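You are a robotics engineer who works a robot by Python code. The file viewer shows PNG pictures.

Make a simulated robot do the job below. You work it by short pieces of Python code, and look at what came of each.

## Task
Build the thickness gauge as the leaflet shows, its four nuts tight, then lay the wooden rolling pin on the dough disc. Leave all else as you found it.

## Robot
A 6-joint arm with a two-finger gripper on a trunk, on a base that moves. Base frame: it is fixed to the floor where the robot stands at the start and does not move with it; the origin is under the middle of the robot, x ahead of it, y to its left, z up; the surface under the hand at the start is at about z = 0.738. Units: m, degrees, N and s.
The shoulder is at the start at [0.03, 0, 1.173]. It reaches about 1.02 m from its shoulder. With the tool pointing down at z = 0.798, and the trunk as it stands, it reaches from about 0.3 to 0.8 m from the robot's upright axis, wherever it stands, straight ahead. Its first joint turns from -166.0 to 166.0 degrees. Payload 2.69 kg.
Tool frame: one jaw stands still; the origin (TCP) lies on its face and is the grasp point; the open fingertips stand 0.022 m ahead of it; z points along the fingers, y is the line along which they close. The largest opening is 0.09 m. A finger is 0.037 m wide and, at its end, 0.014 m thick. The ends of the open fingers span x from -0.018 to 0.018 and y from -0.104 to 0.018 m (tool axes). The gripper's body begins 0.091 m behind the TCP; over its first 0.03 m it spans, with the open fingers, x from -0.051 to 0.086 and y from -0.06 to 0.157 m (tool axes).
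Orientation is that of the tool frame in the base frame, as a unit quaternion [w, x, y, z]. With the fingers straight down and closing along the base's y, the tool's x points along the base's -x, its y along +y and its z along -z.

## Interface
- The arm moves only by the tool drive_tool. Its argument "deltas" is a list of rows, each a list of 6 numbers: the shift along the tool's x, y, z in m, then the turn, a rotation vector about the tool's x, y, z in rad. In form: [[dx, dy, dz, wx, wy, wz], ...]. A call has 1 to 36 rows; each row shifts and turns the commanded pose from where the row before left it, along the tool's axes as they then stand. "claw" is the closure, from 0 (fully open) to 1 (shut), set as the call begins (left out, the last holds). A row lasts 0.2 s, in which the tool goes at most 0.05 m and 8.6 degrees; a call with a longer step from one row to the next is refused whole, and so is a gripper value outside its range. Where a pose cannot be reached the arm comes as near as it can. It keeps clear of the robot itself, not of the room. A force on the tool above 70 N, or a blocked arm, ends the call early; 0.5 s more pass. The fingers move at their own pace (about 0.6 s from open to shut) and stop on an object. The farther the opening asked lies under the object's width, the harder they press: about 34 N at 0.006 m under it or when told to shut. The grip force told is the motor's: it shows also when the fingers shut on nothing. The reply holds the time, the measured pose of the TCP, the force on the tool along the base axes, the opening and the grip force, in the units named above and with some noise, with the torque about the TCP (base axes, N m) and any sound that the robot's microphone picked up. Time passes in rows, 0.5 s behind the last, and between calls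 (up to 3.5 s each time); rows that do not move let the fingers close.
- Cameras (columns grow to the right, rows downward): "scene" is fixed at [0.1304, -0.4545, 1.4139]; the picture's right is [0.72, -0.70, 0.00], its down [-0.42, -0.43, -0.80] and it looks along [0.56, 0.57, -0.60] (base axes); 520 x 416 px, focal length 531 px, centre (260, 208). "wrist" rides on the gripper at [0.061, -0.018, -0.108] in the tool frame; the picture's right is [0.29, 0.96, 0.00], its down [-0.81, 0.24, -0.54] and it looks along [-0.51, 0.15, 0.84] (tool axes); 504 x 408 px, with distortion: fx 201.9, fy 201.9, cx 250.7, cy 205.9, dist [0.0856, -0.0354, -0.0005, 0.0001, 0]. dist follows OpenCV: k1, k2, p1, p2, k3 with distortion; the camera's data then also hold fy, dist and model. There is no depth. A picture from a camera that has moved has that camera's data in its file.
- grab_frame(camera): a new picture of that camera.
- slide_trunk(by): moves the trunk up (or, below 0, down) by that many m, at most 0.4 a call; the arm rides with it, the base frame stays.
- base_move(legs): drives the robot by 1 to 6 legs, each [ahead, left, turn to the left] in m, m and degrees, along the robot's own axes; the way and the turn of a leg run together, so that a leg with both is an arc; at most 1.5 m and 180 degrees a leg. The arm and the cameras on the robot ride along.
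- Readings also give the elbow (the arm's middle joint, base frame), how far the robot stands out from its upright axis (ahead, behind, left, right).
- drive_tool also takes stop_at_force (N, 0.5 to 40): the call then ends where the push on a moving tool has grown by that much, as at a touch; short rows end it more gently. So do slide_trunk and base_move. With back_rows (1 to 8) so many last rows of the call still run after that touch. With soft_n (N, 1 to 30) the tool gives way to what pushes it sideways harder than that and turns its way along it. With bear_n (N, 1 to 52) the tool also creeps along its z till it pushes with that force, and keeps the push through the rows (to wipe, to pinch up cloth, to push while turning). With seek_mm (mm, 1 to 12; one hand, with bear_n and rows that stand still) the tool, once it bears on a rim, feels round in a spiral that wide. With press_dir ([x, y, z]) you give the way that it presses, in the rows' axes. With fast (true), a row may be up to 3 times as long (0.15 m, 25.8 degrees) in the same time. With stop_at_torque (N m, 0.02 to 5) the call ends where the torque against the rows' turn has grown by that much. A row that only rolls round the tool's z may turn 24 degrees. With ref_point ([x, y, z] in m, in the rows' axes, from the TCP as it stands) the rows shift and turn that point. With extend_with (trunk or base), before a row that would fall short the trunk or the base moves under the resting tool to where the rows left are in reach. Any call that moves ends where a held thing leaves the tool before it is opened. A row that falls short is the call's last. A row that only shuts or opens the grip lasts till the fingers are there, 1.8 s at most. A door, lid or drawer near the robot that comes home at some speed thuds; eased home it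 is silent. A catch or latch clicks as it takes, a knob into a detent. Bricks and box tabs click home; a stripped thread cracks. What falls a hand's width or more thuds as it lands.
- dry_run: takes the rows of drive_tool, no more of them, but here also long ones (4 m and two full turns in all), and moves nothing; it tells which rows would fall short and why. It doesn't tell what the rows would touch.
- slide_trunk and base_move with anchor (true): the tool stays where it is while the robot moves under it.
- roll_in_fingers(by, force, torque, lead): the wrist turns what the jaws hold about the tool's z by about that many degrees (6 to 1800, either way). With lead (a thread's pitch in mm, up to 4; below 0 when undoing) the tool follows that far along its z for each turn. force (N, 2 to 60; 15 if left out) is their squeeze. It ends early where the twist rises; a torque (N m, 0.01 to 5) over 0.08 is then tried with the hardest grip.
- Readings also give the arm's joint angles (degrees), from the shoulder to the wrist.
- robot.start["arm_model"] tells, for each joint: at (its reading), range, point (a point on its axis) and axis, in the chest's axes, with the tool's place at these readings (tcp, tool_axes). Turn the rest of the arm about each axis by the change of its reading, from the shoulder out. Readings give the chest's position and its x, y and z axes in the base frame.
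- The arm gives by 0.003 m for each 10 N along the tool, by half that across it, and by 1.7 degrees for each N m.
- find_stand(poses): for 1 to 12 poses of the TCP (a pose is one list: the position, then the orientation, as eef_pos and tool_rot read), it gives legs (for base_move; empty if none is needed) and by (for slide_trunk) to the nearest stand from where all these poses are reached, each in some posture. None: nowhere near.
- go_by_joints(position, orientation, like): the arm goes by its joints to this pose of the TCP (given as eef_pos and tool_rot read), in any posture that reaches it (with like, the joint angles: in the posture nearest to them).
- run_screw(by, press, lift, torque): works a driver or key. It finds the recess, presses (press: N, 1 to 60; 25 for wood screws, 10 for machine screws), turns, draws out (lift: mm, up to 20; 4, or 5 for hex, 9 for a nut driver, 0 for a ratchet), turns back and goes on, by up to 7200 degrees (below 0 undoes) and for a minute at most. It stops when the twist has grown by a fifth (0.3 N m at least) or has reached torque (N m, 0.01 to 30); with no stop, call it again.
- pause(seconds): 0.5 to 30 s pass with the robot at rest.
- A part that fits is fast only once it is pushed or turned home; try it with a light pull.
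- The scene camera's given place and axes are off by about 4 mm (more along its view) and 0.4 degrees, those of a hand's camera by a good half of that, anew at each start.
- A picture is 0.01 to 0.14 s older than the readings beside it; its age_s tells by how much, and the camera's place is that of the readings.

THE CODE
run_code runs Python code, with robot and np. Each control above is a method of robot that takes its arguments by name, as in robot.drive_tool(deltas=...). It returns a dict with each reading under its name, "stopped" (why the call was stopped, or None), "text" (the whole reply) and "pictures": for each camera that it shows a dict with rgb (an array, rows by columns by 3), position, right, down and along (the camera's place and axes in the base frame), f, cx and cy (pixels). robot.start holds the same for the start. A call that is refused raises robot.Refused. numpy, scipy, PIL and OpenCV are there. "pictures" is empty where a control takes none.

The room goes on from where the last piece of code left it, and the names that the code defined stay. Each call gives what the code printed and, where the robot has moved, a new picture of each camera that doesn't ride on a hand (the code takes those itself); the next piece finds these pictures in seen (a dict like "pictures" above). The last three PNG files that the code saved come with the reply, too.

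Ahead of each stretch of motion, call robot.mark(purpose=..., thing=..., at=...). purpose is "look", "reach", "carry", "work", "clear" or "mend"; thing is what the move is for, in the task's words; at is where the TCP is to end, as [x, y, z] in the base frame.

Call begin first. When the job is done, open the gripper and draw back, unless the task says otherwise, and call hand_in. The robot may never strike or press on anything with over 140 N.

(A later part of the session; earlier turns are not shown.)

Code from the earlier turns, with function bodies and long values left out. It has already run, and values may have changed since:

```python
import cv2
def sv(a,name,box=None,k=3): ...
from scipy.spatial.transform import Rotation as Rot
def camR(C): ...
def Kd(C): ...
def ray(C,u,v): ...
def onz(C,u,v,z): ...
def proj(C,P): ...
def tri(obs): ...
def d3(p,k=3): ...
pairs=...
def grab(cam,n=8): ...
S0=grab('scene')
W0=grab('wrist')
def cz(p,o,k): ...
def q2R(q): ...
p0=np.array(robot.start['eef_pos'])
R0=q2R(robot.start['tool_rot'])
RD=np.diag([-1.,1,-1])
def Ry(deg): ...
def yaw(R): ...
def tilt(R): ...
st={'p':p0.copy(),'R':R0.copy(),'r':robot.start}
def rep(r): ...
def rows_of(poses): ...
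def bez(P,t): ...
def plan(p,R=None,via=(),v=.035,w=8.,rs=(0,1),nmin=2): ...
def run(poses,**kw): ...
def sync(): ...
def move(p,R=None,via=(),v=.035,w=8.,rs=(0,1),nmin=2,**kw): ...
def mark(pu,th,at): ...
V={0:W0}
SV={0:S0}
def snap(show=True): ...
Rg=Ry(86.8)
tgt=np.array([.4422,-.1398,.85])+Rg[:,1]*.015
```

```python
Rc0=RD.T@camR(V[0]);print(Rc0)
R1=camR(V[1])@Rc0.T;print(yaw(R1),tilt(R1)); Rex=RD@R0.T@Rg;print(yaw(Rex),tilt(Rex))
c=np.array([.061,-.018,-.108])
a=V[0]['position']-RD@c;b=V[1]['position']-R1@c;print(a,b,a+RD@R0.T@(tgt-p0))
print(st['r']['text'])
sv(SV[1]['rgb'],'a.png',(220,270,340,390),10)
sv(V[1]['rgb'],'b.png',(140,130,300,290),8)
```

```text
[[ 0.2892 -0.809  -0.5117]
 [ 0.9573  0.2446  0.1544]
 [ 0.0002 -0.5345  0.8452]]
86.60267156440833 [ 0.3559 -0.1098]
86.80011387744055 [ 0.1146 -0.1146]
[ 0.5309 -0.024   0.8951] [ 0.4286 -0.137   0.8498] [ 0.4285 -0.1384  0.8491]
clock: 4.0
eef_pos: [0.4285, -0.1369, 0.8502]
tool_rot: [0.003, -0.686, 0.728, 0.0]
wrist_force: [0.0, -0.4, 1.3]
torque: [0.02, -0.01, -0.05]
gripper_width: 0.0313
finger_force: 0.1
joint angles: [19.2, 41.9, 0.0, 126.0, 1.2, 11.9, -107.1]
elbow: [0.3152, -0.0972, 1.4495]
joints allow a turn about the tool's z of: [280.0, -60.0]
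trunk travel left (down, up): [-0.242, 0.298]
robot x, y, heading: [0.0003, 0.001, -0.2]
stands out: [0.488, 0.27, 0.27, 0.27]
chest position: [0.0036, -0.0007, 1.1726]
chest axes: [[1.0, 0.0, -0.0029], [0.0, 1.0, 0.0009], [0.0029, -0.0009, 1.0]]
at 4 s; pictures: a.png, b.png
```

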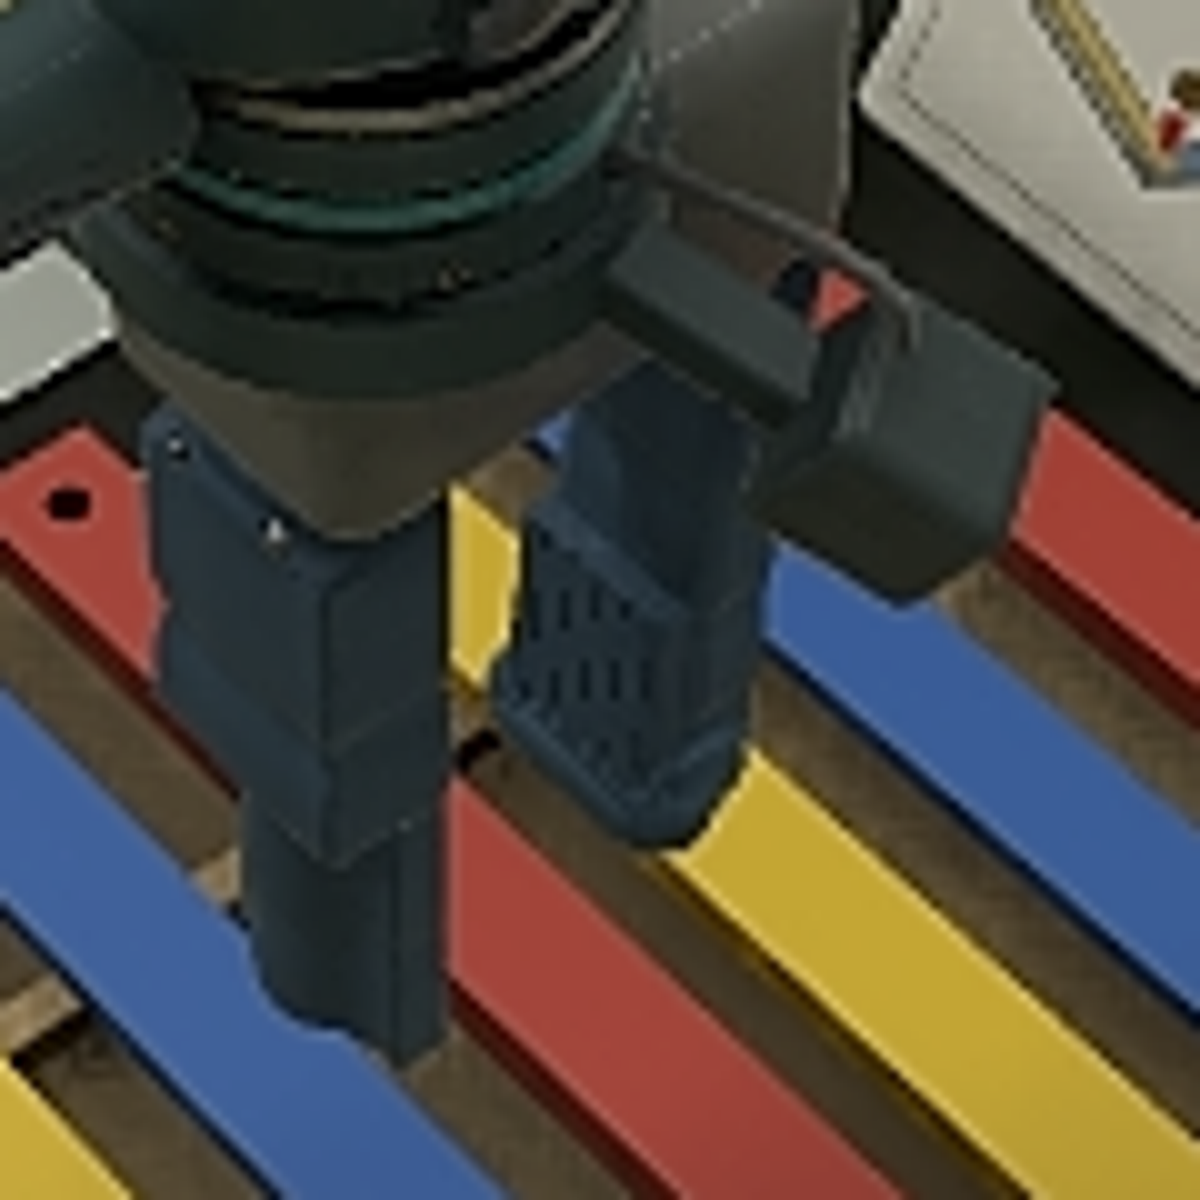

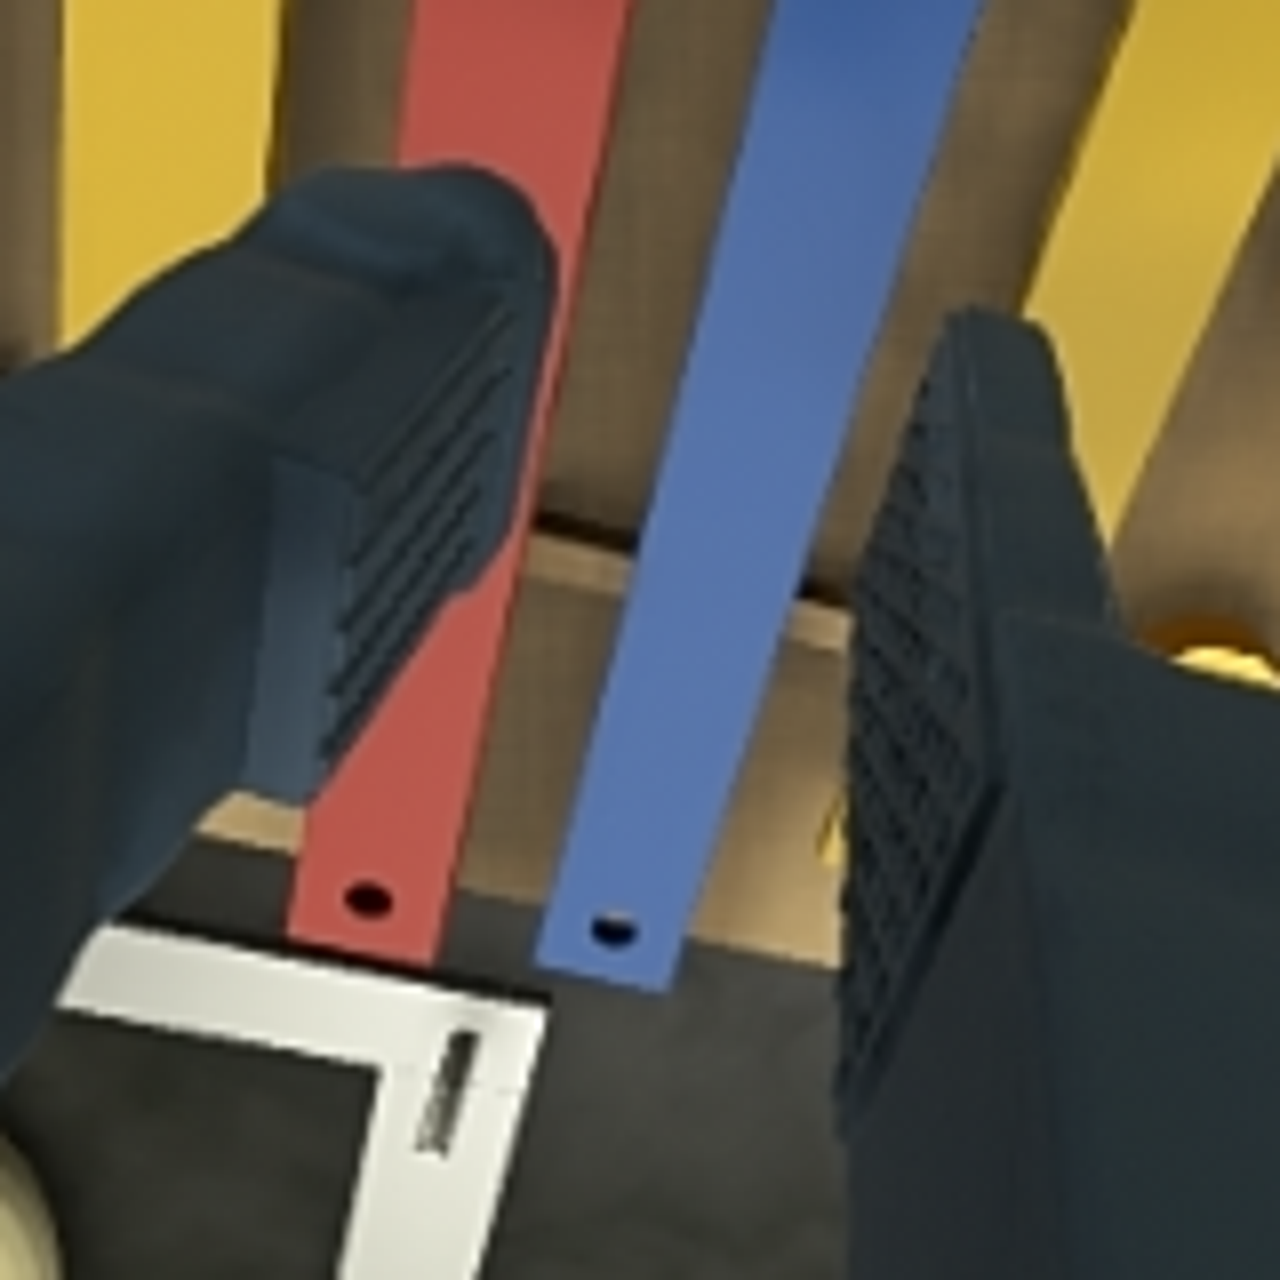

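```python
from scipy.optimize import least_squares
from scipy import ndimage as ndi
def samp(C,P):
    uv=proj(C,P.reshape(-1,3))
    return np.stack([ndi.map_coordinates(C['rgb'][...,i],[uv[:,1],uv[:,0]],order=3,mode='nearest') for i in range(3)],-1).reshape(P.shape)
def ortho(C,c,hx,hy,res,ex=(1,0,0),ey=(0,1,0)):
    a=np.arange(hx,-hx-1e-9,-res);b=np.arange(hy,-hy-1e-9,-res)
    P=np.array(c)+a[:,None,None]*np.array(ex)+b[None,:,None]*np.array(ey)
    return np.clip(samp(C,P),0,255),P
def hole(C,uv,z,r=.0075):
    c=onz(C,*uv,z)
    for it in range(2):
        im,P=ortho(C,c,r+.001,r+.001,.0002);d=np.linalg.norm(P-c,axis=2)
        bg=np.median(im[(d>r-.001)&(d<r)],0);g=im@np.array([.3,.5,.2]);b=bg@np.array([.3,.5,.2]);lo=np.percentile(g[d<.003],30)
        m=(g<lo+.62*(b-lo))&(d<r-.001)
        h=cv2.convexHull(np.argwhere(m)[:,::-1].astype(np.int32));mm=np.zeros(m.shape,np.uint8);cv2.fillConvexPoly(mm,h,1)
        c=P[mm>0].mean(0)
    return proj(C,c)[0],2*np.sqrt(mm.sum()/np.pi)*.0002
OB=[]
def cam(v): return S0 if v=='S' else V[v]
def addh(n,v,p,z=.757):
    uv,d=hole(cam(v),d3(p),z);OB.append((n,v,uv,.2));print(n,v,uv.round(2),round(d*1000,1))
for k in ['b1','r1','y2a','y2b','b2a','b2b','r2a','r2b']:
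    addh(k,'S',pairs[k][0]);addh(k,0,pairs[k][1])
addh('r1',1,(558,727))
OB.append(('b1',1,cz((614,929),(140,130),8),.2))
for n,a,b,c_ in [('b1c1',(592,402),(793,172),(668,992)),('b1c2',(703,330),(712,366),(534,966)),('r1c1',(778,268),(662,490),(436,966)),('r1c2',(886,200),(594,652),(287,937)),('y2c1',(1087,292),(338,660),None),('y2c2',(1188,225),(295,802),None),('cNR',(596,318),(866,400),(548,1011)),('iNR',(641,166),(900,636),(381,1069))]:
    OB.append((n,'S',cz(a,(130,290),9),.4));OB.append((n,0,cz(b,(200,30),7),.4))
    if c_: OB.append((n,1,cz(c_,(140,130),8),.4))
for n,a,b,c_ in [('cNL',(388,770),(1427,457),(566,990)),('iNL',(449,770),(1326,497),(527,963))]:
    for v,p in (('S',a),(0,b),(1,c_)): OB.append((n,v,d3(p),.5))
def adj(C,x):
    R=camR(C);R2=R@Rot.from_rotvec(x[3:]).as_matrix();D=dict(C);D['position']=C['position']+R@x[:3]
    D['right'],D['down'],D['along']=R2.T;return D
CON=[]
cal={'s':np.zeros(6),'w':np.zeros(6),'v':{}};PT={}
def BA(sp=.0003,sr=.05,verbose=True):
    names=sorted({o[0] for o in OB if sum(q[0]==o[0] for q in OB)>1});vs=sorted({o[1] for o in OB if o[1]!='S'})
    ob=[o for o in OB if o[0] in names]
    X0=[PT[n] if n in PT else tri([(cam(o[1]),*o[2]) for o in ob if o[0]==n])[0] for n in names]
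    k=12+6*len(vs)
    G={v:[o for o in ob if o[1]==v] for v in ['S']+vs}
    def f(x):
        P=dict(zip(names,x[k:].reshape(-1,3)));r=[]
        for v in G:
            C=adj(S0,x[:6]) if v=='S' else adj(V[v],x[6:12]+x[12+6*vs.index(v):18+6*vs.index(v)])
            r.append(((proj(C,[P[o[0]] for o in G[v]])-np.array([o[2] for o in G[v]]))/np.array([o[3] for o in G[v]])[:,None]).ravel())
        r+= [x[:3]/[.004,.004,.007],x[3:6]/np.radians(.4),x[6:9]/[.002,.002,.003],x[9:12]/np.radians(.25),x[12:k]/np.tile([sp]*3+[np.radians(sr)]*3,len(vs))]
        r+=[np.atleast_1d(c(P,x)) for c in CON]
        return np.concatenate(r)
    s=least_squares(f,np.r_[cal['s'],cal['w'],np.zeros(k-12),np.ravel(X0)],x_scale=.001,loss='soft_l1',f_scale=2)
    x=s.x;cov=np.sqrt(np.diag(np.linalg.inv(s.jac.T@s.jac)))
    cal['s'],cal['w']=x[:6],x[6:12];cal['v']={v:x[12+6*i:18+6*i] for i,v in enumerate(vs)};PT.update(zip(names,x[k:].reshape(-1,3)))
    print('cost',s.cost,len(s.fun)-len(x));print('s',x[:3]*1e3,np.degrees(x[3:6]));print('w',x[6:9]*1e3,np.degrees(x[9:12]),'+-',cov[6:9]*1e3,np.degrees(cov[9:12]))
    if verbose:
        for i,n in enumerate(names): print(n,PT[n],(cov[k+3*i:k+3*i+3]*1e3).round(1),[(o[1],*[float(t) for t in (proj(CC(o[1]),PT[n])[0]-o[2]).round(1)]) for o in ob if o[0]==n])
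def CC(v): return adj(S0,cal['s']) if v=='S' else adj(V[v],cal['w']+cal['v'].get(v,0))
def CS(i): return adj(SV[i],cal['s'])
CON=[lambda P,x:np.array([P['b1'][2]-P['b2a'][2],P['b1'][2]-P['b2b'][2],P['r1'][2]-P['r2a'][2],P['r1'][2]-P['r2b'][2],P['y2a'][2]-P['y2b'][2],P['cNR'][2]-P['cNL'][2],P['iNR'][2]-P['iNL'][2],P['iNR'][2]-P['cNR'][2]])/.0002]
BA()
for n,a,b in [('tip face',(445,1045),(958,312)),('tip outer',(400,1072),(1040,322)),('pad top +x',(675,622),(360,485)),('pad top -x',(527,520),(305,803)),('lip +x',(635,800),(520,275)),('lip -x',(497,690),(470,590))]:
    P,e=tri([(CS(1),*cz(a,(220,270),10)),(CC(1),*cz(b,(140,130),8))]);print(n,V[1]['tR'].T@(P-V[1]['tp']),e)
```

```text
b1 S [206.11 334.7 ] 7.6
b1 0 [296.08  63.3 ] 7.7
r1 S [226.36 319.91] 7.5
r1 0 [279.23 107.35] 7.9
y2a S [260.51 322.48] 7.3
y2a 0 [235.22 130.68] 7.7
y2b S [353.38 406.7 ] 7.6
y2b 0 [38.18 54.45] 8.0
b2a S [264.92 297.61] 6.9
b2a 0 [254.91 172.36] 11.0
b2b S [395.12 408.89] 7.7
b2b 0 [ 5.37 86.26] 7.7
r2a S [282.8  284.32] 7.7
r2a 0 [244.16 199.16] 10.0
r2b S [413.95 389.87] 7.7
r2b 0 [  8.52 125.53] 7.9
r1 1 [185.61 242.09] 8.0
cost 17.154801615696233 46
s [ 2.7861  5.7608 -0.5395] [ 0.3249 -0.5511  0.0255]
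w [ 0.1191 -1.2416 -5.6236] [-0.1167 -0.1019  0.3599] +- [1.1917 1.6798 2.6866] [0.1462 0.1479 0.2218]
b1 [ 0.4453 -0.0019  0.7576] [1.2 1.5 4. ] [('S', 0.1, 0.1), (0, 0.0, 0.0), (1, 0.1, 0.1)]
b1c1 [0.4343 0.0109 0.7572] [1.3 1.7 4.1] [('S', 0.2, -0.1), (0, 0.2, -0.1), (1, -0.1, -0.2)]
b1c2 [0.4578 0.0094 0.7579] [1.2 1.7 4.1] [('S', 0.1, 0.1), (0, 0.1, -0.0), (1, -0.1, 0.0)]
b2a [ 0.5662 -0.0077  0.7575] [0.8 1.5 4. ] [('S', -0.6, -0.2), (0, -0.4, 0.0)]
b2b [ 0.5493 -0.2811  0.7576] [0.8 1.3 4. ] [('S', 0.0, 0.1), (0, 0.0, 0.0)]
cNL [0.4683 0.2589 0.7402] [1.9 4.1 4.3] [('S', 0.0, -0.2), (0, -0.0, -0.2), (1, -0.1, 0.1)]
cNR [0.4548 0.0385 0.7403] [1.2 1.9 4.3] [('S', -0.0, -0.3), (0, 0.0, -0.0), (1, 0.1, -0.2)]
iNL [0.4952 0.2317 0.7402] [1.8 3.8 4.3] [('S', -0.2, 0.1), (0, -0.2, 0.0), (1, 0.1, 0.5)]
iNR [0.4842 0.0611 0.7403] [1.2 2.1 4.3] [('S', 0.4, -0.1), (0, 0.3, 0.1), (1, 0.3, -0.3)]
r1 [ 0.4852 -0.0047  0.7628] [0.9 1.5 4. ] [('S', 0.2, 0.0), (0, 0.1, -0.0), (1, 0.0, 0.0)]
r1c1 [0.4739 0.0078 0.7627] [1.1 1.6 4.1] [('S', 0.1, 0.1), (0, 0.2, -0.3), (1, -0.5, -0.1)]
r1c2 [0.4978 0.0063 0.763 ] [0.9 1.6 4.1] [('S', -0.0, 0.2), (0, 0.0, -0.0), (1, -0.2, 0.1)]
r2a [ 0.6067 -0.0108  0.7627] [0.9 1.4 4. ] [('S', -0.2, -0.1), (0, -0.2, 0.0)]
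r2b [ 0.5896 -0.2836  0.7628] [0.9 1.3 4. ] [('S', -0.0, 0.1), (0, 0.0, 0.0)]
y2a [ 0.5222 -0.0446  0.7598] [0.7 1.1 4. ] [('S', 0.1, 0.1), (0, 0.1, 0.0)]
y2b [ 0.5101 -0.2402  0.7598] [0.8 1.  4. ] [('S', 0.0, -0.1), (0, -0.0, -0.0)]
y2c1 [ 0.5109 -0.0327  0.7604] [0.9 1.3 4.2] [('S', -0.0, 0.0), (0, -0.0, 0.0)]
y2c2 [ 0.5348 -0.0335  0.76  ] [0.9 1.3 4.2] [('S', -0.0, 0.0), (0, -0.0, 0.0)]
tip face [0.0149 0.0023 0.0244] [array([-0.5, -0.4]), array([ 0. , -1.2])]
tip outer [0.0156 0.0097 0.0236] [array([-0., -0.]), array([ 0. , -0.1])]
pad top +x [ 0.0169 -0.0351 -0.0317] [array([-0.3, -0.5]), array([ 0.4, -1.5])]
pad top -x [-0.0128 -0.0366 -0.0246] [array([-0.1, -0.8]), array([ 1.4, -1.5])]
lip +x [ 0.0137 -0.033   0.0063] [array([0.3, 0.2]), array([0.1, 0.7])]
lip -x [-0.0147 -0.0326  0.008 ] [array([-0.4, -0.8]), array([ 0.6, -1.6])]
at 4 s; pictures: none, as the robot has not moved
```

```python
OB=[o for o in OB if not(o[0] in('b2a','r2a') and o[1]==0)]
OB+= [('b2a',0,cz((373,995),(200,30),7),.25),('r2a',0,cz((303,1185),(200,30),7),.25)]
Rc=Rot.from_matrix([V[i]['tR'].T@camR(V[i]) for i in V]).mean().as_matrix()
def TC():
    D=dict(V[0]);D['position']=np.array([.061,-.018,-.1077]);D['right'],D['down'],D['along']=Rc.T;return D
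T0=TC()
def onx(C,u,v,x):
    r=ray(C,u,v);p=C['position'];return p+r*(x-p[0])/r[0]
def sym(C,a,b):
    s=least_squares(lambda x:np.r_[proj(C,x)[0]-a,proj(C,x*[-1,1,1])[0]-b],[.015,0,0],x_scale=.001);return s.x,s.fun.round(1)
for T in (T0,adj(T0,cal['w'])):
  print('fixed tip',sym(T,cz((955,314),(140,130),8),cz((852,590),(140,130),8)))
  print('fixed pad top',sym(T,cz((998,775),(140,130),8),cz((838,1120),(140,130),8)))
  print('pad top',sym(T,cz((360,485),(140,130),8),cz((305,803),(140,130),8)))
  print('pad bottom',sym(T,cz((505,275),(140,130),8),cz((455,592),(140,130),8)))
  print('lip',sym(T,cz((556,255),(140,130),8),cz((508,535),(140,130),8)))
  print('pad top open',sym(T,d3((278,513)),d3((293,665))))
  for p in [(460,163),(530,200),(320,172),(230,240)]: print(p,onx(T,*cz(p,(140,130),8),.014),onx(T,*cz(p,(140,130),8),.017))
  print('pivot',onx(T,*d3((203,880)),.02),onx(T,*d3((203,880)),.025))
g=lambda a:255*(np.clip(a,0,255)/255)**.55
sv(g(V[1]['rgb']),'b.png',(140,130,300,290),8)
sv(g(V[0]['rgb']),'a.png',(0,100,160,260),8)
sv(g(S0['rgb']),'c.png',(230,210,330,300),12)
```

```text
fixed tip (array([0.014 , 0.0017, 0.0175]), array([-0.5, -0.2,  0.5,  0.2]))
fixed pad top (array([ 0.0136,  0.0019, -0.0427]), array([-0.7, -0.3,  0.8,  0.3]))
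pad top (array([ 0.0118, -0.0338, -0.0278]), array([-0.5, -0.1,  0.5,  0.1]))
pad bottom (array([ 0.0136, -0.0314,  0.0014]), array([ 0.4,  0.1, -0.5, -0.1]))
lip (array([ 0.0126, -0.0291,  0.0099]), array([ 0.4,  0.1, -0.5, -0.1]))
pad top open (array([ 0.0127, -0.0673, -0.0321]), array([-0.5,  0.1,  0.6, -0.1]))
(460, 163) [ 0.014  -0.0386  0.0189] [ 0.017  -0.0373  0.0108]
(530, 200) [ 0.014  -0.0326  0.0155] [ 0.017  -0.0316  0.0076]
(320, 172) [ 0.014  -0.0465  0.009 ] [ 0.017  -0.0447  0.0016]
(230, 240) [ 0.014  -0.0477 -0.0062] [ 0.017  -0.0458 -0.0127]
pivot [ 0.02   -0.0394 -0.0844] [ 0.025  -0.0368 -0.0872]
fixed tip (array([0.0149, 0.0017, 0.0206]), array([-0.6, -0.2,  0.6,  0.2]))
fixed pad top (array([ 0.0145,  0.0018, -0.043 ]), array([-0.8, -0.4,  1. ,  0.4]))
pad top (array([ 0.0126, -0.0361, -0.0268]), array([-0.6, -0.1,  0.7,  0.1]))
pad bottom (array([ 0.0145, -0.0335,  0.0041]), array([ 0.3,  0.1, -0.3, -0.1]))
lip (array([ 0.0134, -0.031 ,  0.0131]), array([ 0.3,  0.1, -0.3, -0.1]))
pad top open (array([ 0.0135, -0.0719, -0.031 ]), array([-0.7,  0.1,  0.8, -0.1]))
(460, 163) [ 0.014  -0.0414  0.0252] [ 0.017  -0.0401  0.0171]
(530, 200) [ 0.014  -0.0348  0.0214] [ 0.017  -0.0339  0.0136]
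(320, 172) [ 0.014  -0.0499  0.0148] [ 0.017  -0.0481  0.0073]
(230, 240) [ 0.014  -0.0514 -0.0017] [ 0.017  -0.0495 -0.0082]
pivot [ 0.02   -0.0428 -0.0862] [ 0.025  -0.0402 -0.089 ]
at 4 s; pictures: b.png, a.png, c.png
```

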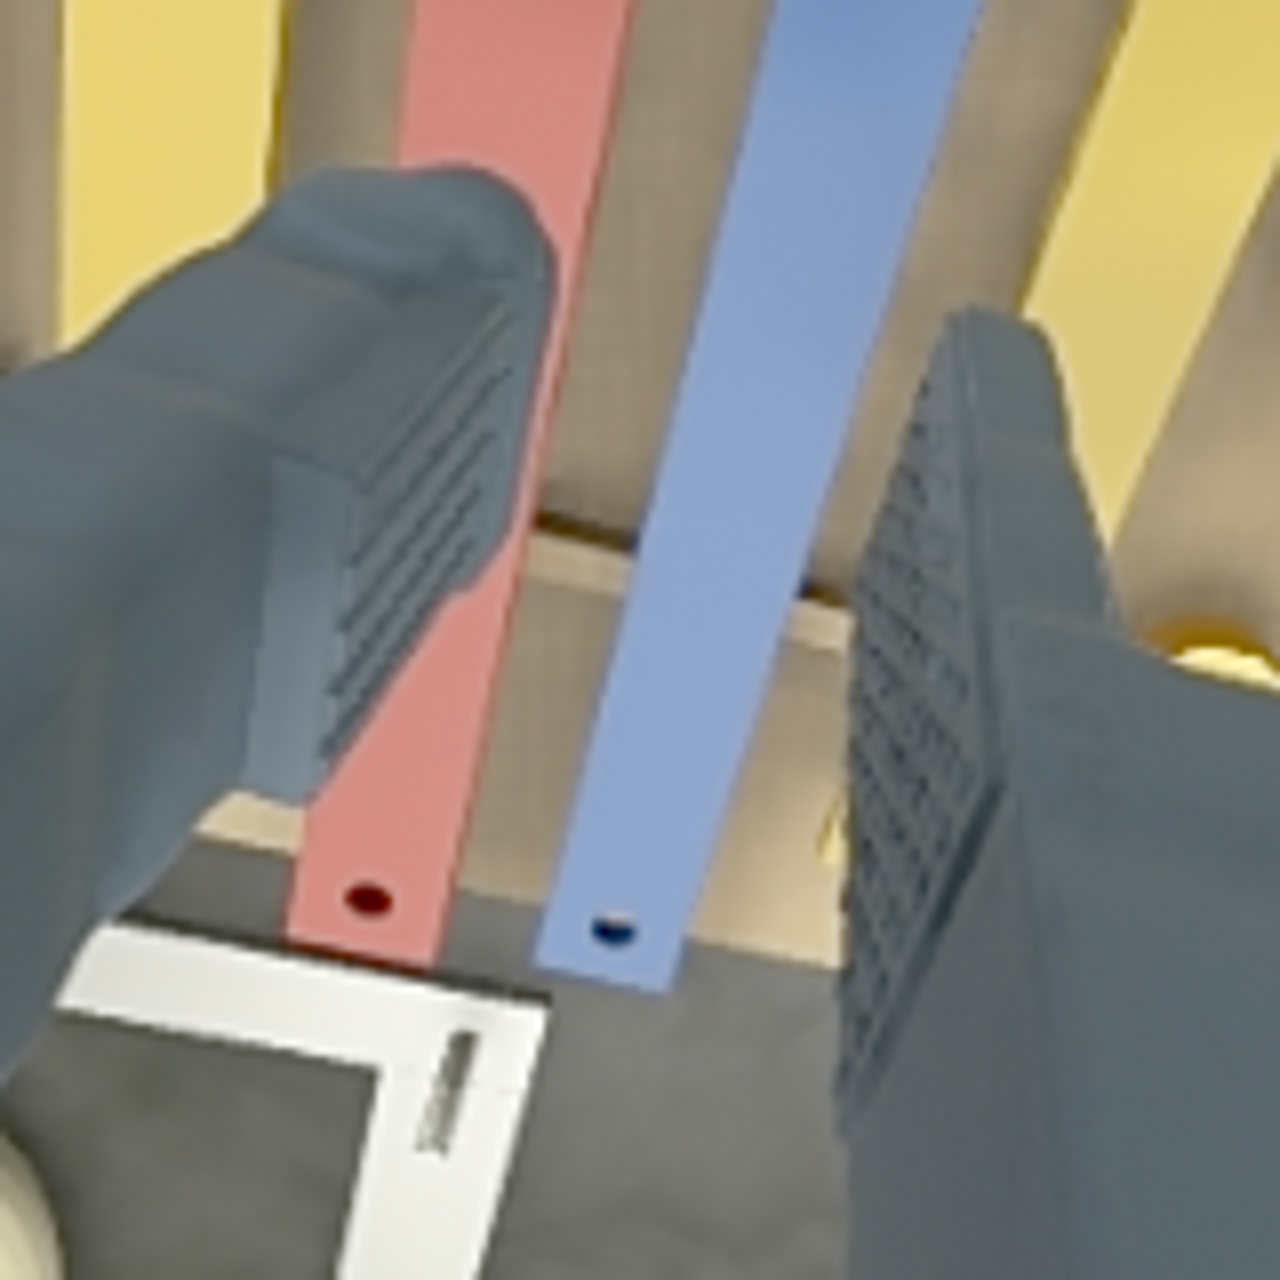

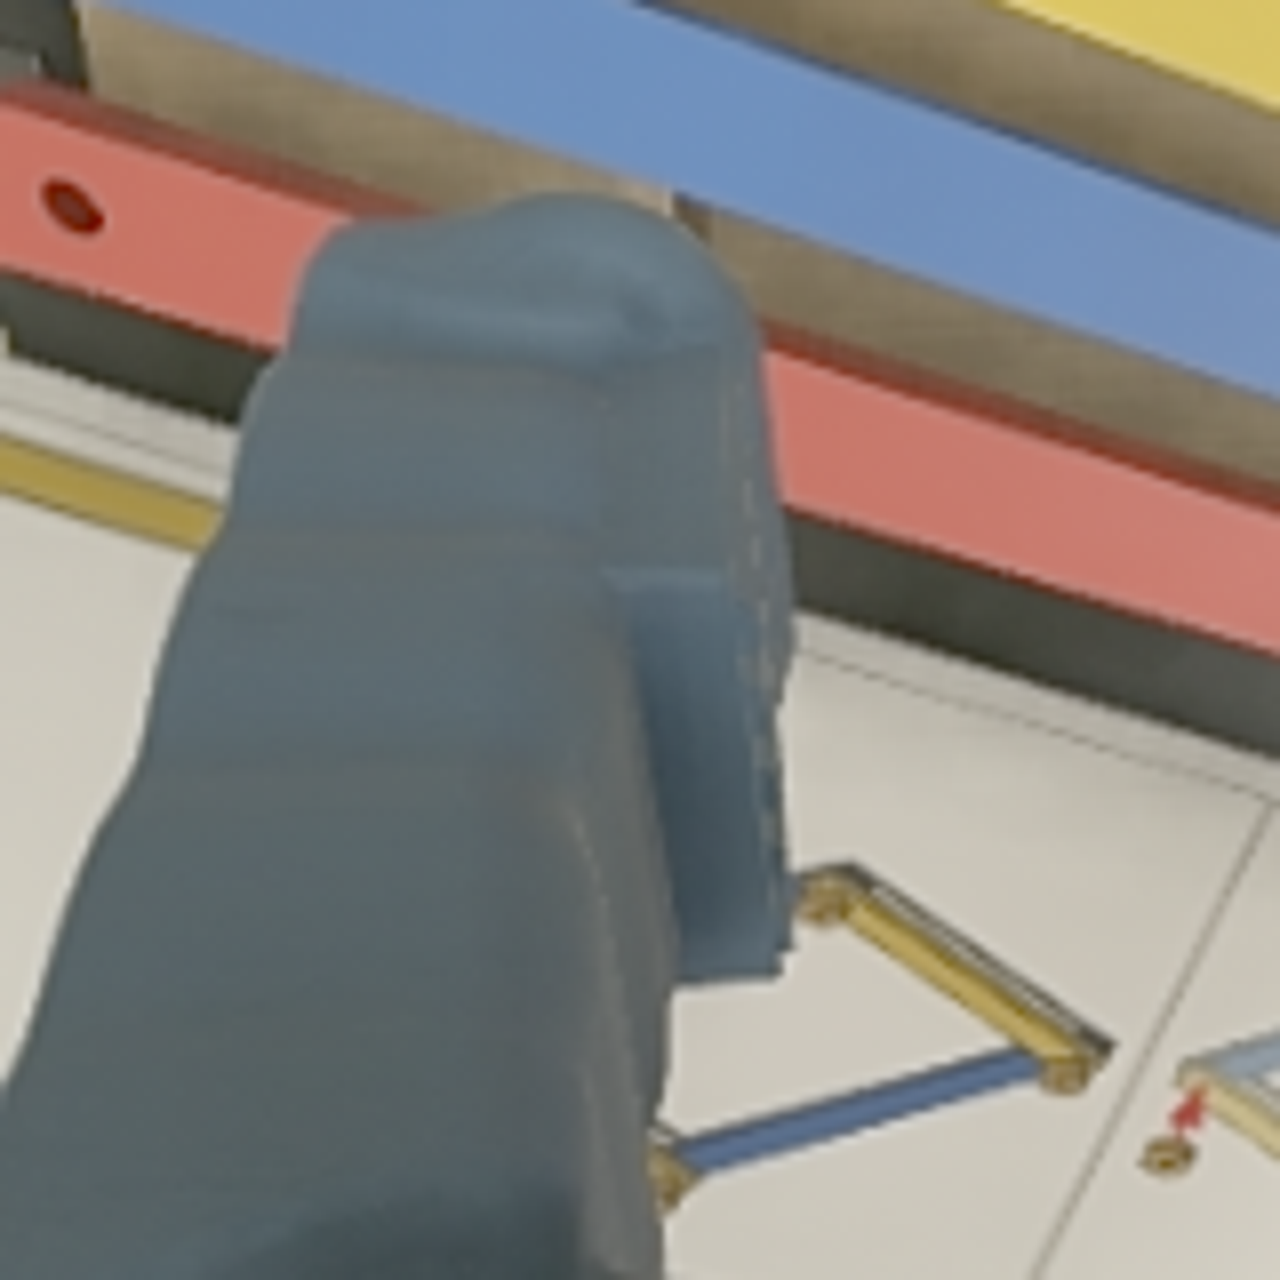

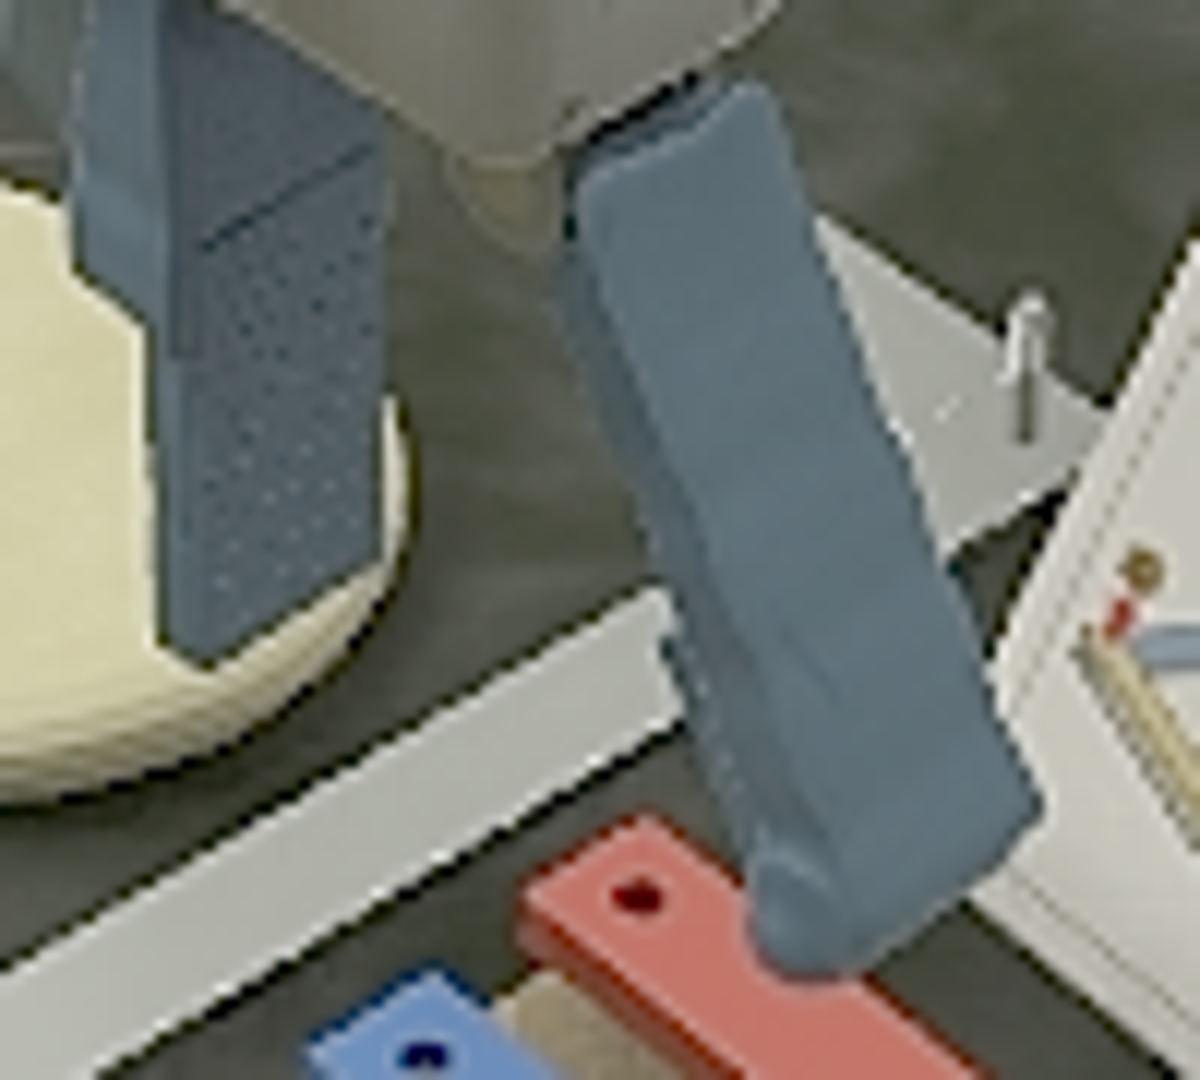

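```python
MS=[(V[i]['tR'].T@(V[i]['position']-V[i]['tp']),V[i]['tR'].T@camR(V[i])) for i in V]
cT=np.array([.0608,-.018,-.1076])
def pose(C=None):
    C=C or robot.grab_frame(camera='wrist')['pictures']['wrist']
    R=camR(C)@Rc.T;return C['position']-R@cT,R
def sync():
    C=robot.grab_frame(camera='wrist')['pictures']['wrist'];r=st['r'];R=q2R(r['tool_rot'])
    MS.append((R.T@(C['position']-r['eef_pos']),R.T@camR(C)))
    st['p'],st['R']=pose(C);print('  cam pose',st['p'],'yaw %.2f'%yaw(st['R']),tilt(st['R']).round(2))
def run(poses,**kw):
    r=robot.drive_tool(deltas=rows_of(poses),**kw);rep(r);sync();return r
BA(verbose=False)
u=np.array([.0617,.998,0]);nx=np.array([.998,-.0617,0])
for z in (.741,.744,.747):
    print(z,[round(onz(CC(0),*cz(p,(200,30),7),z)@u,4) for p in [(778,155),(455,940)]],[round(onz(CC(1),*cz(p,(140,130),8),z)@u,4) for p in [(445,886),(840,968)]],[round(onz(CC('S'),*cz(p,(130,290),9),z)@u,4) for p in [(116,764),(620,448)]])
sync()
Rg=Ry(86.47);cb=PT['b1']-u*.137
tgt=np.r_[cb[:2],.795]+Rg[:,1]*.0125;print(tgt)
mark('reach','first blue strip',tgt)
move(tgt,Rg,v=.02,claw=1-.027/.09)
snap()
```

```text
cost 8.870898935683119 46
s [2.165  0.3078 1.4714] [-0.1661 -0.4573  0.0664]
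w [ 0.3622 -2.2048 -3.6321] [-0.0205 -0.1989  0.1882] +- [1.2027 1.6479 2.4881] [0.1424 0.145  0.1995]
0.741 [np.float64(0.0367), np.float64(0.0376)] [np.float64(0.0377), np.float64(0.037)] [np.float64(0.0365), np.float64(0.036)]
0.744 [np.float64(0.0362), np.float64(0.037)] [np.float64(0.0348), np.float64(0.034)] [np.float64(0.0343), np.float64(0.0339)]
0.747 [np.float64(0.0356), np.float64(0.0364)] [np.float64(0.0318), np.float64(0.0311)] [np.float64(0.0322), np.float64(0.0317)]
  cam pose [ 0.4288 -0.1374  0.85  ] yaw 86.60 [ 0.24 -0.23]
[ 0.4244 -0.1387  0.795 ]
t 5.1 p [ 0.4223 -0.1385  0.7947] yaw 86.60 tilt [ 0.4  -0.09] F [0.5, 0.0, 0.4] T [0.0, -0.02, 0.0] w 0.0273 0.0 stop: None
   > joints allow a turn about the tool's z of: [280.0, -70.0]
  cam pose [ 0.4234 -0.1374  0.7952] yaw 86.57 [ 0.35 -0.14]
view 2 cam in tool [ 0.0595 -0.0189 -0.1081]
at 5 s; pictures: scene, w.png
```

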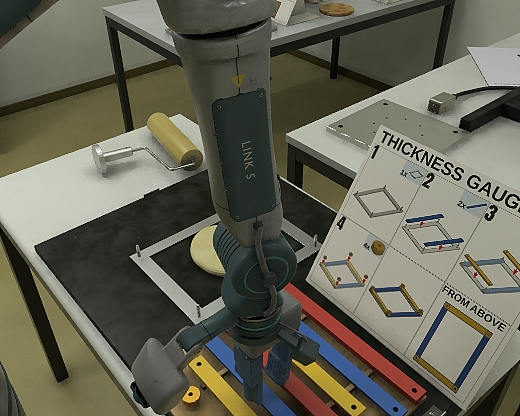

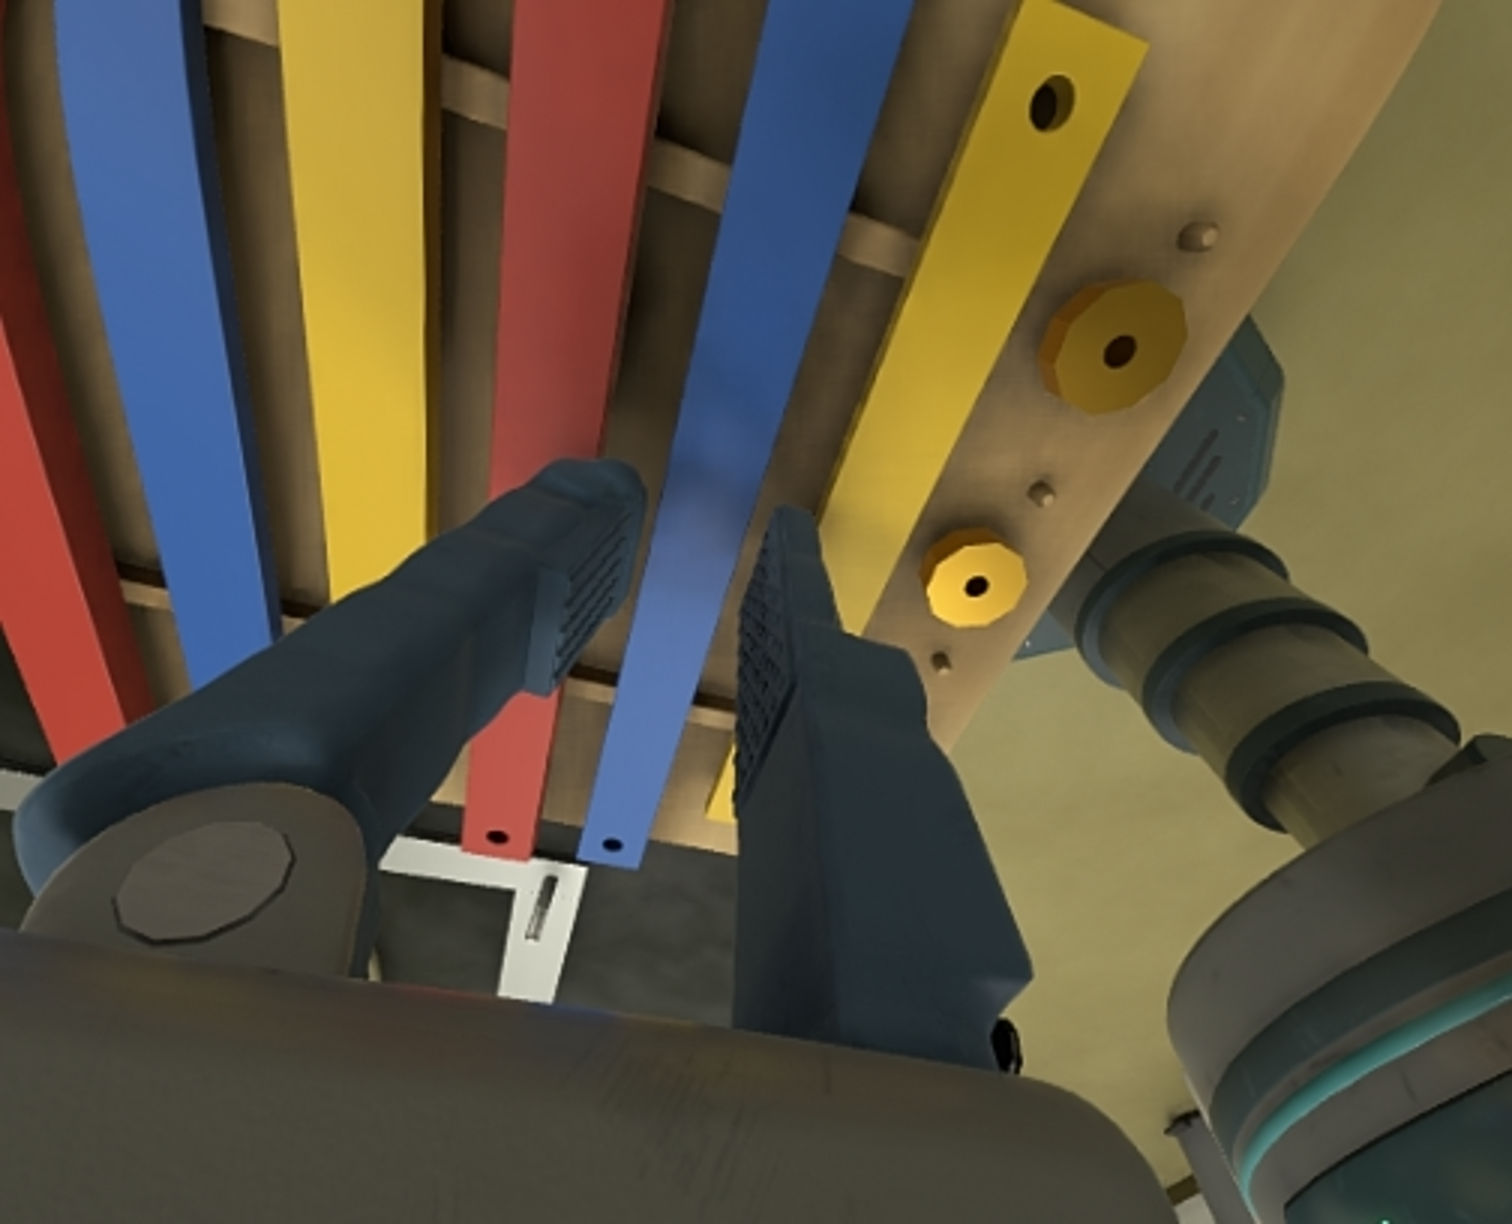

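```python
addh('r1',2,(497,837),.7625);addh('b1',2,(613,845))
addh('n4',1,(1046,317));addh('n4',2,(1119,351));addh('n3',1,(945,508));addh('n3',2,(976,586))
for n,v,p in [('b1c1',2,(638,869)),('b1c2',2,(577,859)),('r1c1',2,(529,861)),('r1c2',2,(461,851)),('cNR',2,(588,868)),('iNR',2,(515,890)),('y1c',1,(1055,95)),('y1c',2,(1149,44))]: OB.append((n,v,d3(p),.4))
def fingercon(P,x):
    T=adj(T0,x[6:12]);a=onx(T,*cz((955,314),(140,130),8),.0147)
    return np.array([(a[1]-.001)/.0008,(a[2]-.021)/.003])
CON.append(fingercon)
BA()
def edges(C,c,ex,ey,half=.05):
    im,P=ortho(C,c,.002,half,.0001,ex,ey);pr=im.mean(0);g=np.linalg.norm(ndi.gaussian_filter1d(pr,3,axis=0,order=1),axis=1)
    from scipy.signal import find_peaks
    k,_=find_peaks(g,height=.8);return [(round(float((P[0,i]-c)@ey*1e3),1),round(float(g[i]),1)) for i in k]
ex=st['R'][:,0]*[1,1,0];ey=st['R'][:,1]*[1,1,0]
for n in ('b1','r1','y2a'):
  for s_ in (.09,.04,-.04,-.1): print(n,s_,edges(CC(2),np.r_[st['p'][:2],PT[n][2]]+ex*s_,ex,ey))
for n in ('b2a','y2a','r2a'): print(n,edges(CC(1),np.r_[st['p'][:2],PT[n][2]]+ex*.03-ey*.14,ex,ey,.07))
```

```text
r1 2 [165.39 278.66] 7.6
b1 2 [203.71 281.23] 7.5
n4 1 [348.44 105.28] 6.7
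n4 2 [372.85 116.79] 6.7
n3 1 [314.69 168.82] 6.6
n3 2 [325.09 195.05] 6.5
cost 16.695729349641347 67
s [1.6929 0.1605 7.1542] [-0.1172 -0.403   0.0688]
w [-0.3246 -1.7643 -4.6998] [-0.1286 -0.2251  0.2093] +- [0.6468 1.1332 2.0946] [0.1377 0.1422 0.1954]
b1 [ 0.4461 -0.0037  0.7599] [0.7 0.9 2.5] [('S', 0.1, 0.0), (0, -0.1, 0.1), (1, 0.1, 0.2), (2, 0.1, -0.0)]
b1c1 [0.4352 0.009  0.7594] [0.8 1.  2.6] [('S', 0.1, -0.1), (0, 0.2, -0.2), (1, -0.1, -0.0), (2, -0.1, -0.1)]
b1c2 [0.4583 0.0076 0.7598] [0.7 1.  2.6] [('S', -0.0, 0.2), (0, 0.0, -0.1), (1, 0.0, -0.0), (2, -0.2, 0.0)]
b2a [ 0.5652 -0.0115  0.7599] [0.7 0.8 2.5] [('S', -0.1, 0.2), (0, 0.0, 0.2)]
b2b [ 0.5493 -0.28    0.7599] [0.7 0.9 2.5] [('S', 0.0, -0.0), (0, 0.0, -0.0)]
cNL [0.4685 0.252  0.7433] [1.6 2.3 2.7] [('S', 0.1, -0.4), (0, -0.0, -0.2), (1, -0.0, -0.1)]
cNR [0.4553 0.0359 0.7433] [0.8 1.2 2.7] [('S', -0.1, -0.6), (0, 0.0, -0.1), (1, 0.1, -0.0), (2, -0.0, -0.3)]
iNL [0.4949 0.2254 0.7433] [1.5 2.2 2.7] [('S', -0.2, -0.1), (0, -0.3, 0.0), (1, 0.2, 0.3)]
iNR [0.4843 0.058  0.7433] [0.9 1.2 2.7] [('S', 0.4, -0.4), (0, 0.1, 0.1), (1, 0.4, -0.2), (2, 0.1, -0.0)]
n3 [ 0.3614 -0.1373  0.7607] [1.3 1.2 3.2] [(1, -0.0, 0.0), (2, 0.0, -0.0)]
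n4 [ 0.3565 -0.1978  0.7601] [1.7 0.8 3.6] [(1, -0.1, 0.2), (2, 0.1, -0.1)]
r1 [ 0.4854 -0.0064  0.7648] [0.6 0.8 2.5] [('S', 0.0, -0.0), (0, 0.0, -0.0), (1, 0.0, 0.0), (2, -0.0, -0.0)]
r1c1 [0.4743 0.0061 0.7642] [0.7 1.  2.5] [('S', -0.1, 0.2), (0, 0.1, -0.2), (1, -0.4, -0.3), (2, -0.1, 0.2)]
r1c2 [0.4979 0.0047 0.7645] [0.7 1.  2.5] [('S', -0.2, 0.2), (0, 0.0, -0.0), (1, -0.1, -0.2), (2, -0.2, 0.1)]
r2a [ 0.6054 -0.0139  0.7648] [0.8 0.8 2.5] [('S', 0.0, 0.0), (0, 0.0, 0.0)]
r2b [ 0.5892 -0.2825  0.7648] [0.8 0.9 2.5] [('S', 0.0, -0.0), (0, 0.0, -0.0)]
y1c [ 0.3787 -0.2421  0.7607] [1.6 1.2 4.3] [(1, -0.1, -0.2), (2, 0.1, 0.1)]
y2a [ 0.5221 -0.0458  0.7618] [0.5 0.7 2.5] [('S', -0.0, 0.0), (0, -0.0, 0.0)]
y2b [ 0.5103 -0.2394  0.7618] [0.6 0.7 2.5] [('S', 0.1, -0.0), (0, 0.0, -0.0)]
y2c1 [ 0.511 -0.034  0.762] [0.7 0.8 2.8] [('S', -0.1, 0.0), (0, -0.1, 0.1)]
y2c2 [ 0.5348 -0.0348  0.7614] [0.8 0.8 2.9] [('S', -0.2, 0.1), (0, -0.1, 0.1)]
b1 0.09 [(38.7, 7.8), (15.1, 8.8), (13.4, 3.5), (12.3, 0.9), (-2.3, 6.2), (-25.6, 6.5), (-37.4, 0.9), (-39.7, 0.8), (-40.8, 2.9), (-42.5, 5.7)]
b1 0.04 [(39.9, 1.8), (38.6, 9.2), (16.3, 1.1), (15.1, 11.8), (13.2, 3.1), (12.1, 1.1), (-2.6, 5.7), (-25.7, 6.2), (-35.7, 0.8), (-37.3, 0.9), (-39.4, 1.0), (-40.7, 5.1), (-42.5, 6.2)]
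b1 -0.04 [(25.9, 1.0), (23.0, 0.9), (20.0, 1.7), (18.0, 1.3), (16.9, 1.5), (15.9, 1.2), (14.9, 1.1), (13.9, 0.9), (9.8, 1.3), (6.9, 5.3), (-3.0, 4.9), (-25.7, 7.6), (-35.1, 4.5), (-37.6, 2.6), (-38.8, 2.4), (-40.2, 2.3), (-41.9, 1.9), (-43.5, 2.1)]
b1 -0.1 [(26.6, 1.1), (21.4, 12.9), (19.7, 1.8), (16.3, 1.5), (14.5, 12.8), (12.8, 8.4), (11.1, 1.2), (2.9, 0.9), (-3.1, 3.9), (-26.0, 5.6), (-41.5, 3.9), (-43.0, 10.9), (-44.4, 1.7)]
r1 0.09 [(41.8, 0.8), (36.8, 8.1), (26.2, 1.9), (23.8, 2.1), (13.9, 9.3), (12.3, 3.3), (11.3, 0.9), (-0.2, 0.8), (-2.9, 6.2), (-25.4, 6.7), (-36.7, 0.9), (-39.1, 0.9), (-40.2, 2.8), (-41.9, 5.6)]
r1 0.04 [(36.7, 9.4), (15.2, 1.1), (13.9, 11.7), (12.1, 4.0), (11.0, 1.3), (-3.1, 5.8), (-25.5, 6.0), (-35.1, 0.8), (-36.7, 0.9), (-38.7, 0.9), (-40.0, 4.6), (-41.7, 6.6)]
r1 -0.04 [(25.0, 2.8), (22.7, 2.4), (21.3, 1.3), (20.0, 1.0), (18.7, 1.1), (17.6, 1.0), (16.6, 1.4), (13.2, 1.5), (11.6, 1.7), (10.0, 1.0), (8.3, 1.2), (6.7, 7.5), (5.1, 0.8), (-3.5, 4.9), (-25.6, 7.1), (-35.6, 4.0), (-38.1, 2.3), (-39.5, 2.6), (-40.9, 3.1), (-42.3, 1.4), (-44.5, 2.1)]
r1 -0.1 [(22.1, 12.3), (20.2, 2.2), (15.1, 1.3), (13.4, 10.4), (11.9, 7.2), (10.5, 1.3), (2.4, 0.9), (-3.8, 4.0), (-25.8, 5.1), (-40.6, 3.5), (-42.3, 8.8), (-43.7, 1.3)]
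y2a 0.09 [(38.0, 7.9), (25.1, 0.9), (14.6, 9.0), (12.9, 3.4), (11.9, 0.9), (0.2, 0.8), (-2.5, 6.2), (-25.5, 6.6), (-37.1, 0.9), (-39.4, 0.8), (-40.6, 2.9), (-42.3, 5.7)]
y2a 0.04 [(39.1, 1.8), (37.9, 9.3), (15.9, 1.1), (14.6, 11.8), (12.7, 3.4), (11.7, 1.2), (-2.8, 5.7), (-25.6, 6.1), (-35.5, 0.8), (-37.1, 0.9), (-39.1, 0.9), (-40.4, 4.9), (-42.2, 6.3)]
y2a -0.04 [(25.5, 1.5), (23.1, 1.0), (19.5, 1.8), (18.4, 1.0), (16.6, 1.1), (15.5, 1.0), (13.7, 1.4), (12.5, 0.9), (9.2, 1.5), (6.9, 6.6), (-3.2, 4.9), (-25.6, 7.7), (-35.4, 4.6), (-37.7, 2.7), (-39.0, 1.6), (-40.6, 1.6), (-42.3, 1.4), (-44.2, 1.5)]
y2a -0.1 [(24.1, 1.6), (22.1, 12.8), (20.0, 2.1), (15.7, 1.6), (14.1, 13.2), (12.4, 8.5), (10.7, 1.0), (2.6, 1.0), (-3.4, 3.9), (-25.9, 5.3), (-41.1, 3.5), (-42.6, 9.1), (-44.1, 0.9)]
b2a [(62.1, 1.0), (61.1, 2.3), (60.3, 2.2), (59.0, 13.3), (57.4, 1.9), (37.0, 2.2), (35.7, 10.3), (29.8, 0.8), (26.6, 0.9), (25.0, 1.4), (21.1, 1.8), (20.1, 2.0), (18.8, 10.8), (17.3, 1.0), (-4.6, 4.9), (-12.7, 1.2), (-17.6, 1.8), (-23.3, 1.0), (-24.6, 10.8), (-25.8, 1.3), (-48.7, 12.1), (-61.5, 0.8), (-63.0, 6.7), (-65.0, 12.3), (-66.5, 1.4)]
y2a [(62.6, 1.0), (61.6, 2.2), (60.8, 2.2), (59.5, 13.4), (58.0, 2.0), (37.7, 2.2), (36.4, 10.4), (30.6, 0.8), (27.5, 0.9), (25.9, 1.4), (22.0, 1.8), (21.0, 2.0), (19.7, 11.1), (18.2, 0.9), (-3.5, 4.9), (-11.5, 1.2), (-16.4, 1.8), (-22.0, 1.0), (-23.3, 10.7), (-24.5, 1.3), (-47.2, 12.2), (-59.8, 0.9), (-61.3, 6.8), (-63.4, 12.4), (-64.8, 1.4)]
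r2a [(63.5, 1.0), (62.5, 2.1), (61.7, 2.2), (60.3, 13.6), (58.9, 2.0), (38.9, 2.3), (37.6, 10.5), (32.0, 0.8), (28.8, 0.9), (27.2, 1.4), (23.5, 1.8), (22.4, 2.1), (21.2, 11.5), (19.7, 0.9), (-1.6, 5.0), (-9.7, 1.2), (-14.3, 1.8), (-19.9, 1.0), (-21.1, 10.6), (-22.4, 1.3), (-44.7, 12.5), (-57.2, 1.0), (-58.6, 7.1), (-60.6, 12.3), (-62.0, 1.2), (-67.6, 4.9), (-69.0, 5.4)]
at 5 s; pictures: none, as the robot has not moved
```

```python
tgt=np.r_[st['p'][:2],.770]+st['R'][:,1]*[1,1,0]*.0004
mark('reach','first blue strip',tgt)
move(tgt,Ry(86.5),v=.005,stop_at_force=5)
snap()
```

```text
t 7.1 p [ 0.4224 -0.1394  0.7754] yaw 86.76 tilt [-0.41 -0.07] F [0.1, 0.3, 2.6] T [0.03, -0.07, 0.0] w 0.0273 0.0 stop: stopped in row 7: the force on the tool changed by as much as was asked; the commanded pose now lies on the row's line, as far along as the tool got
   > joints allow a turn about the tool's z of: [280.0, -80.0]
   > stopped in row 7: the force on the tool changed by as much as was asked; the commanded pose now lies on the row's line, as far along as the tool got
  cam pose [ 0.4223 -0.1399  0.7771] yaw 86.65 [-0.38 -0.06]
view 3 cam in tool [ 0.0614 -0.0178 -0.1092]
at 7 s; pictures: scene, w.png
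```

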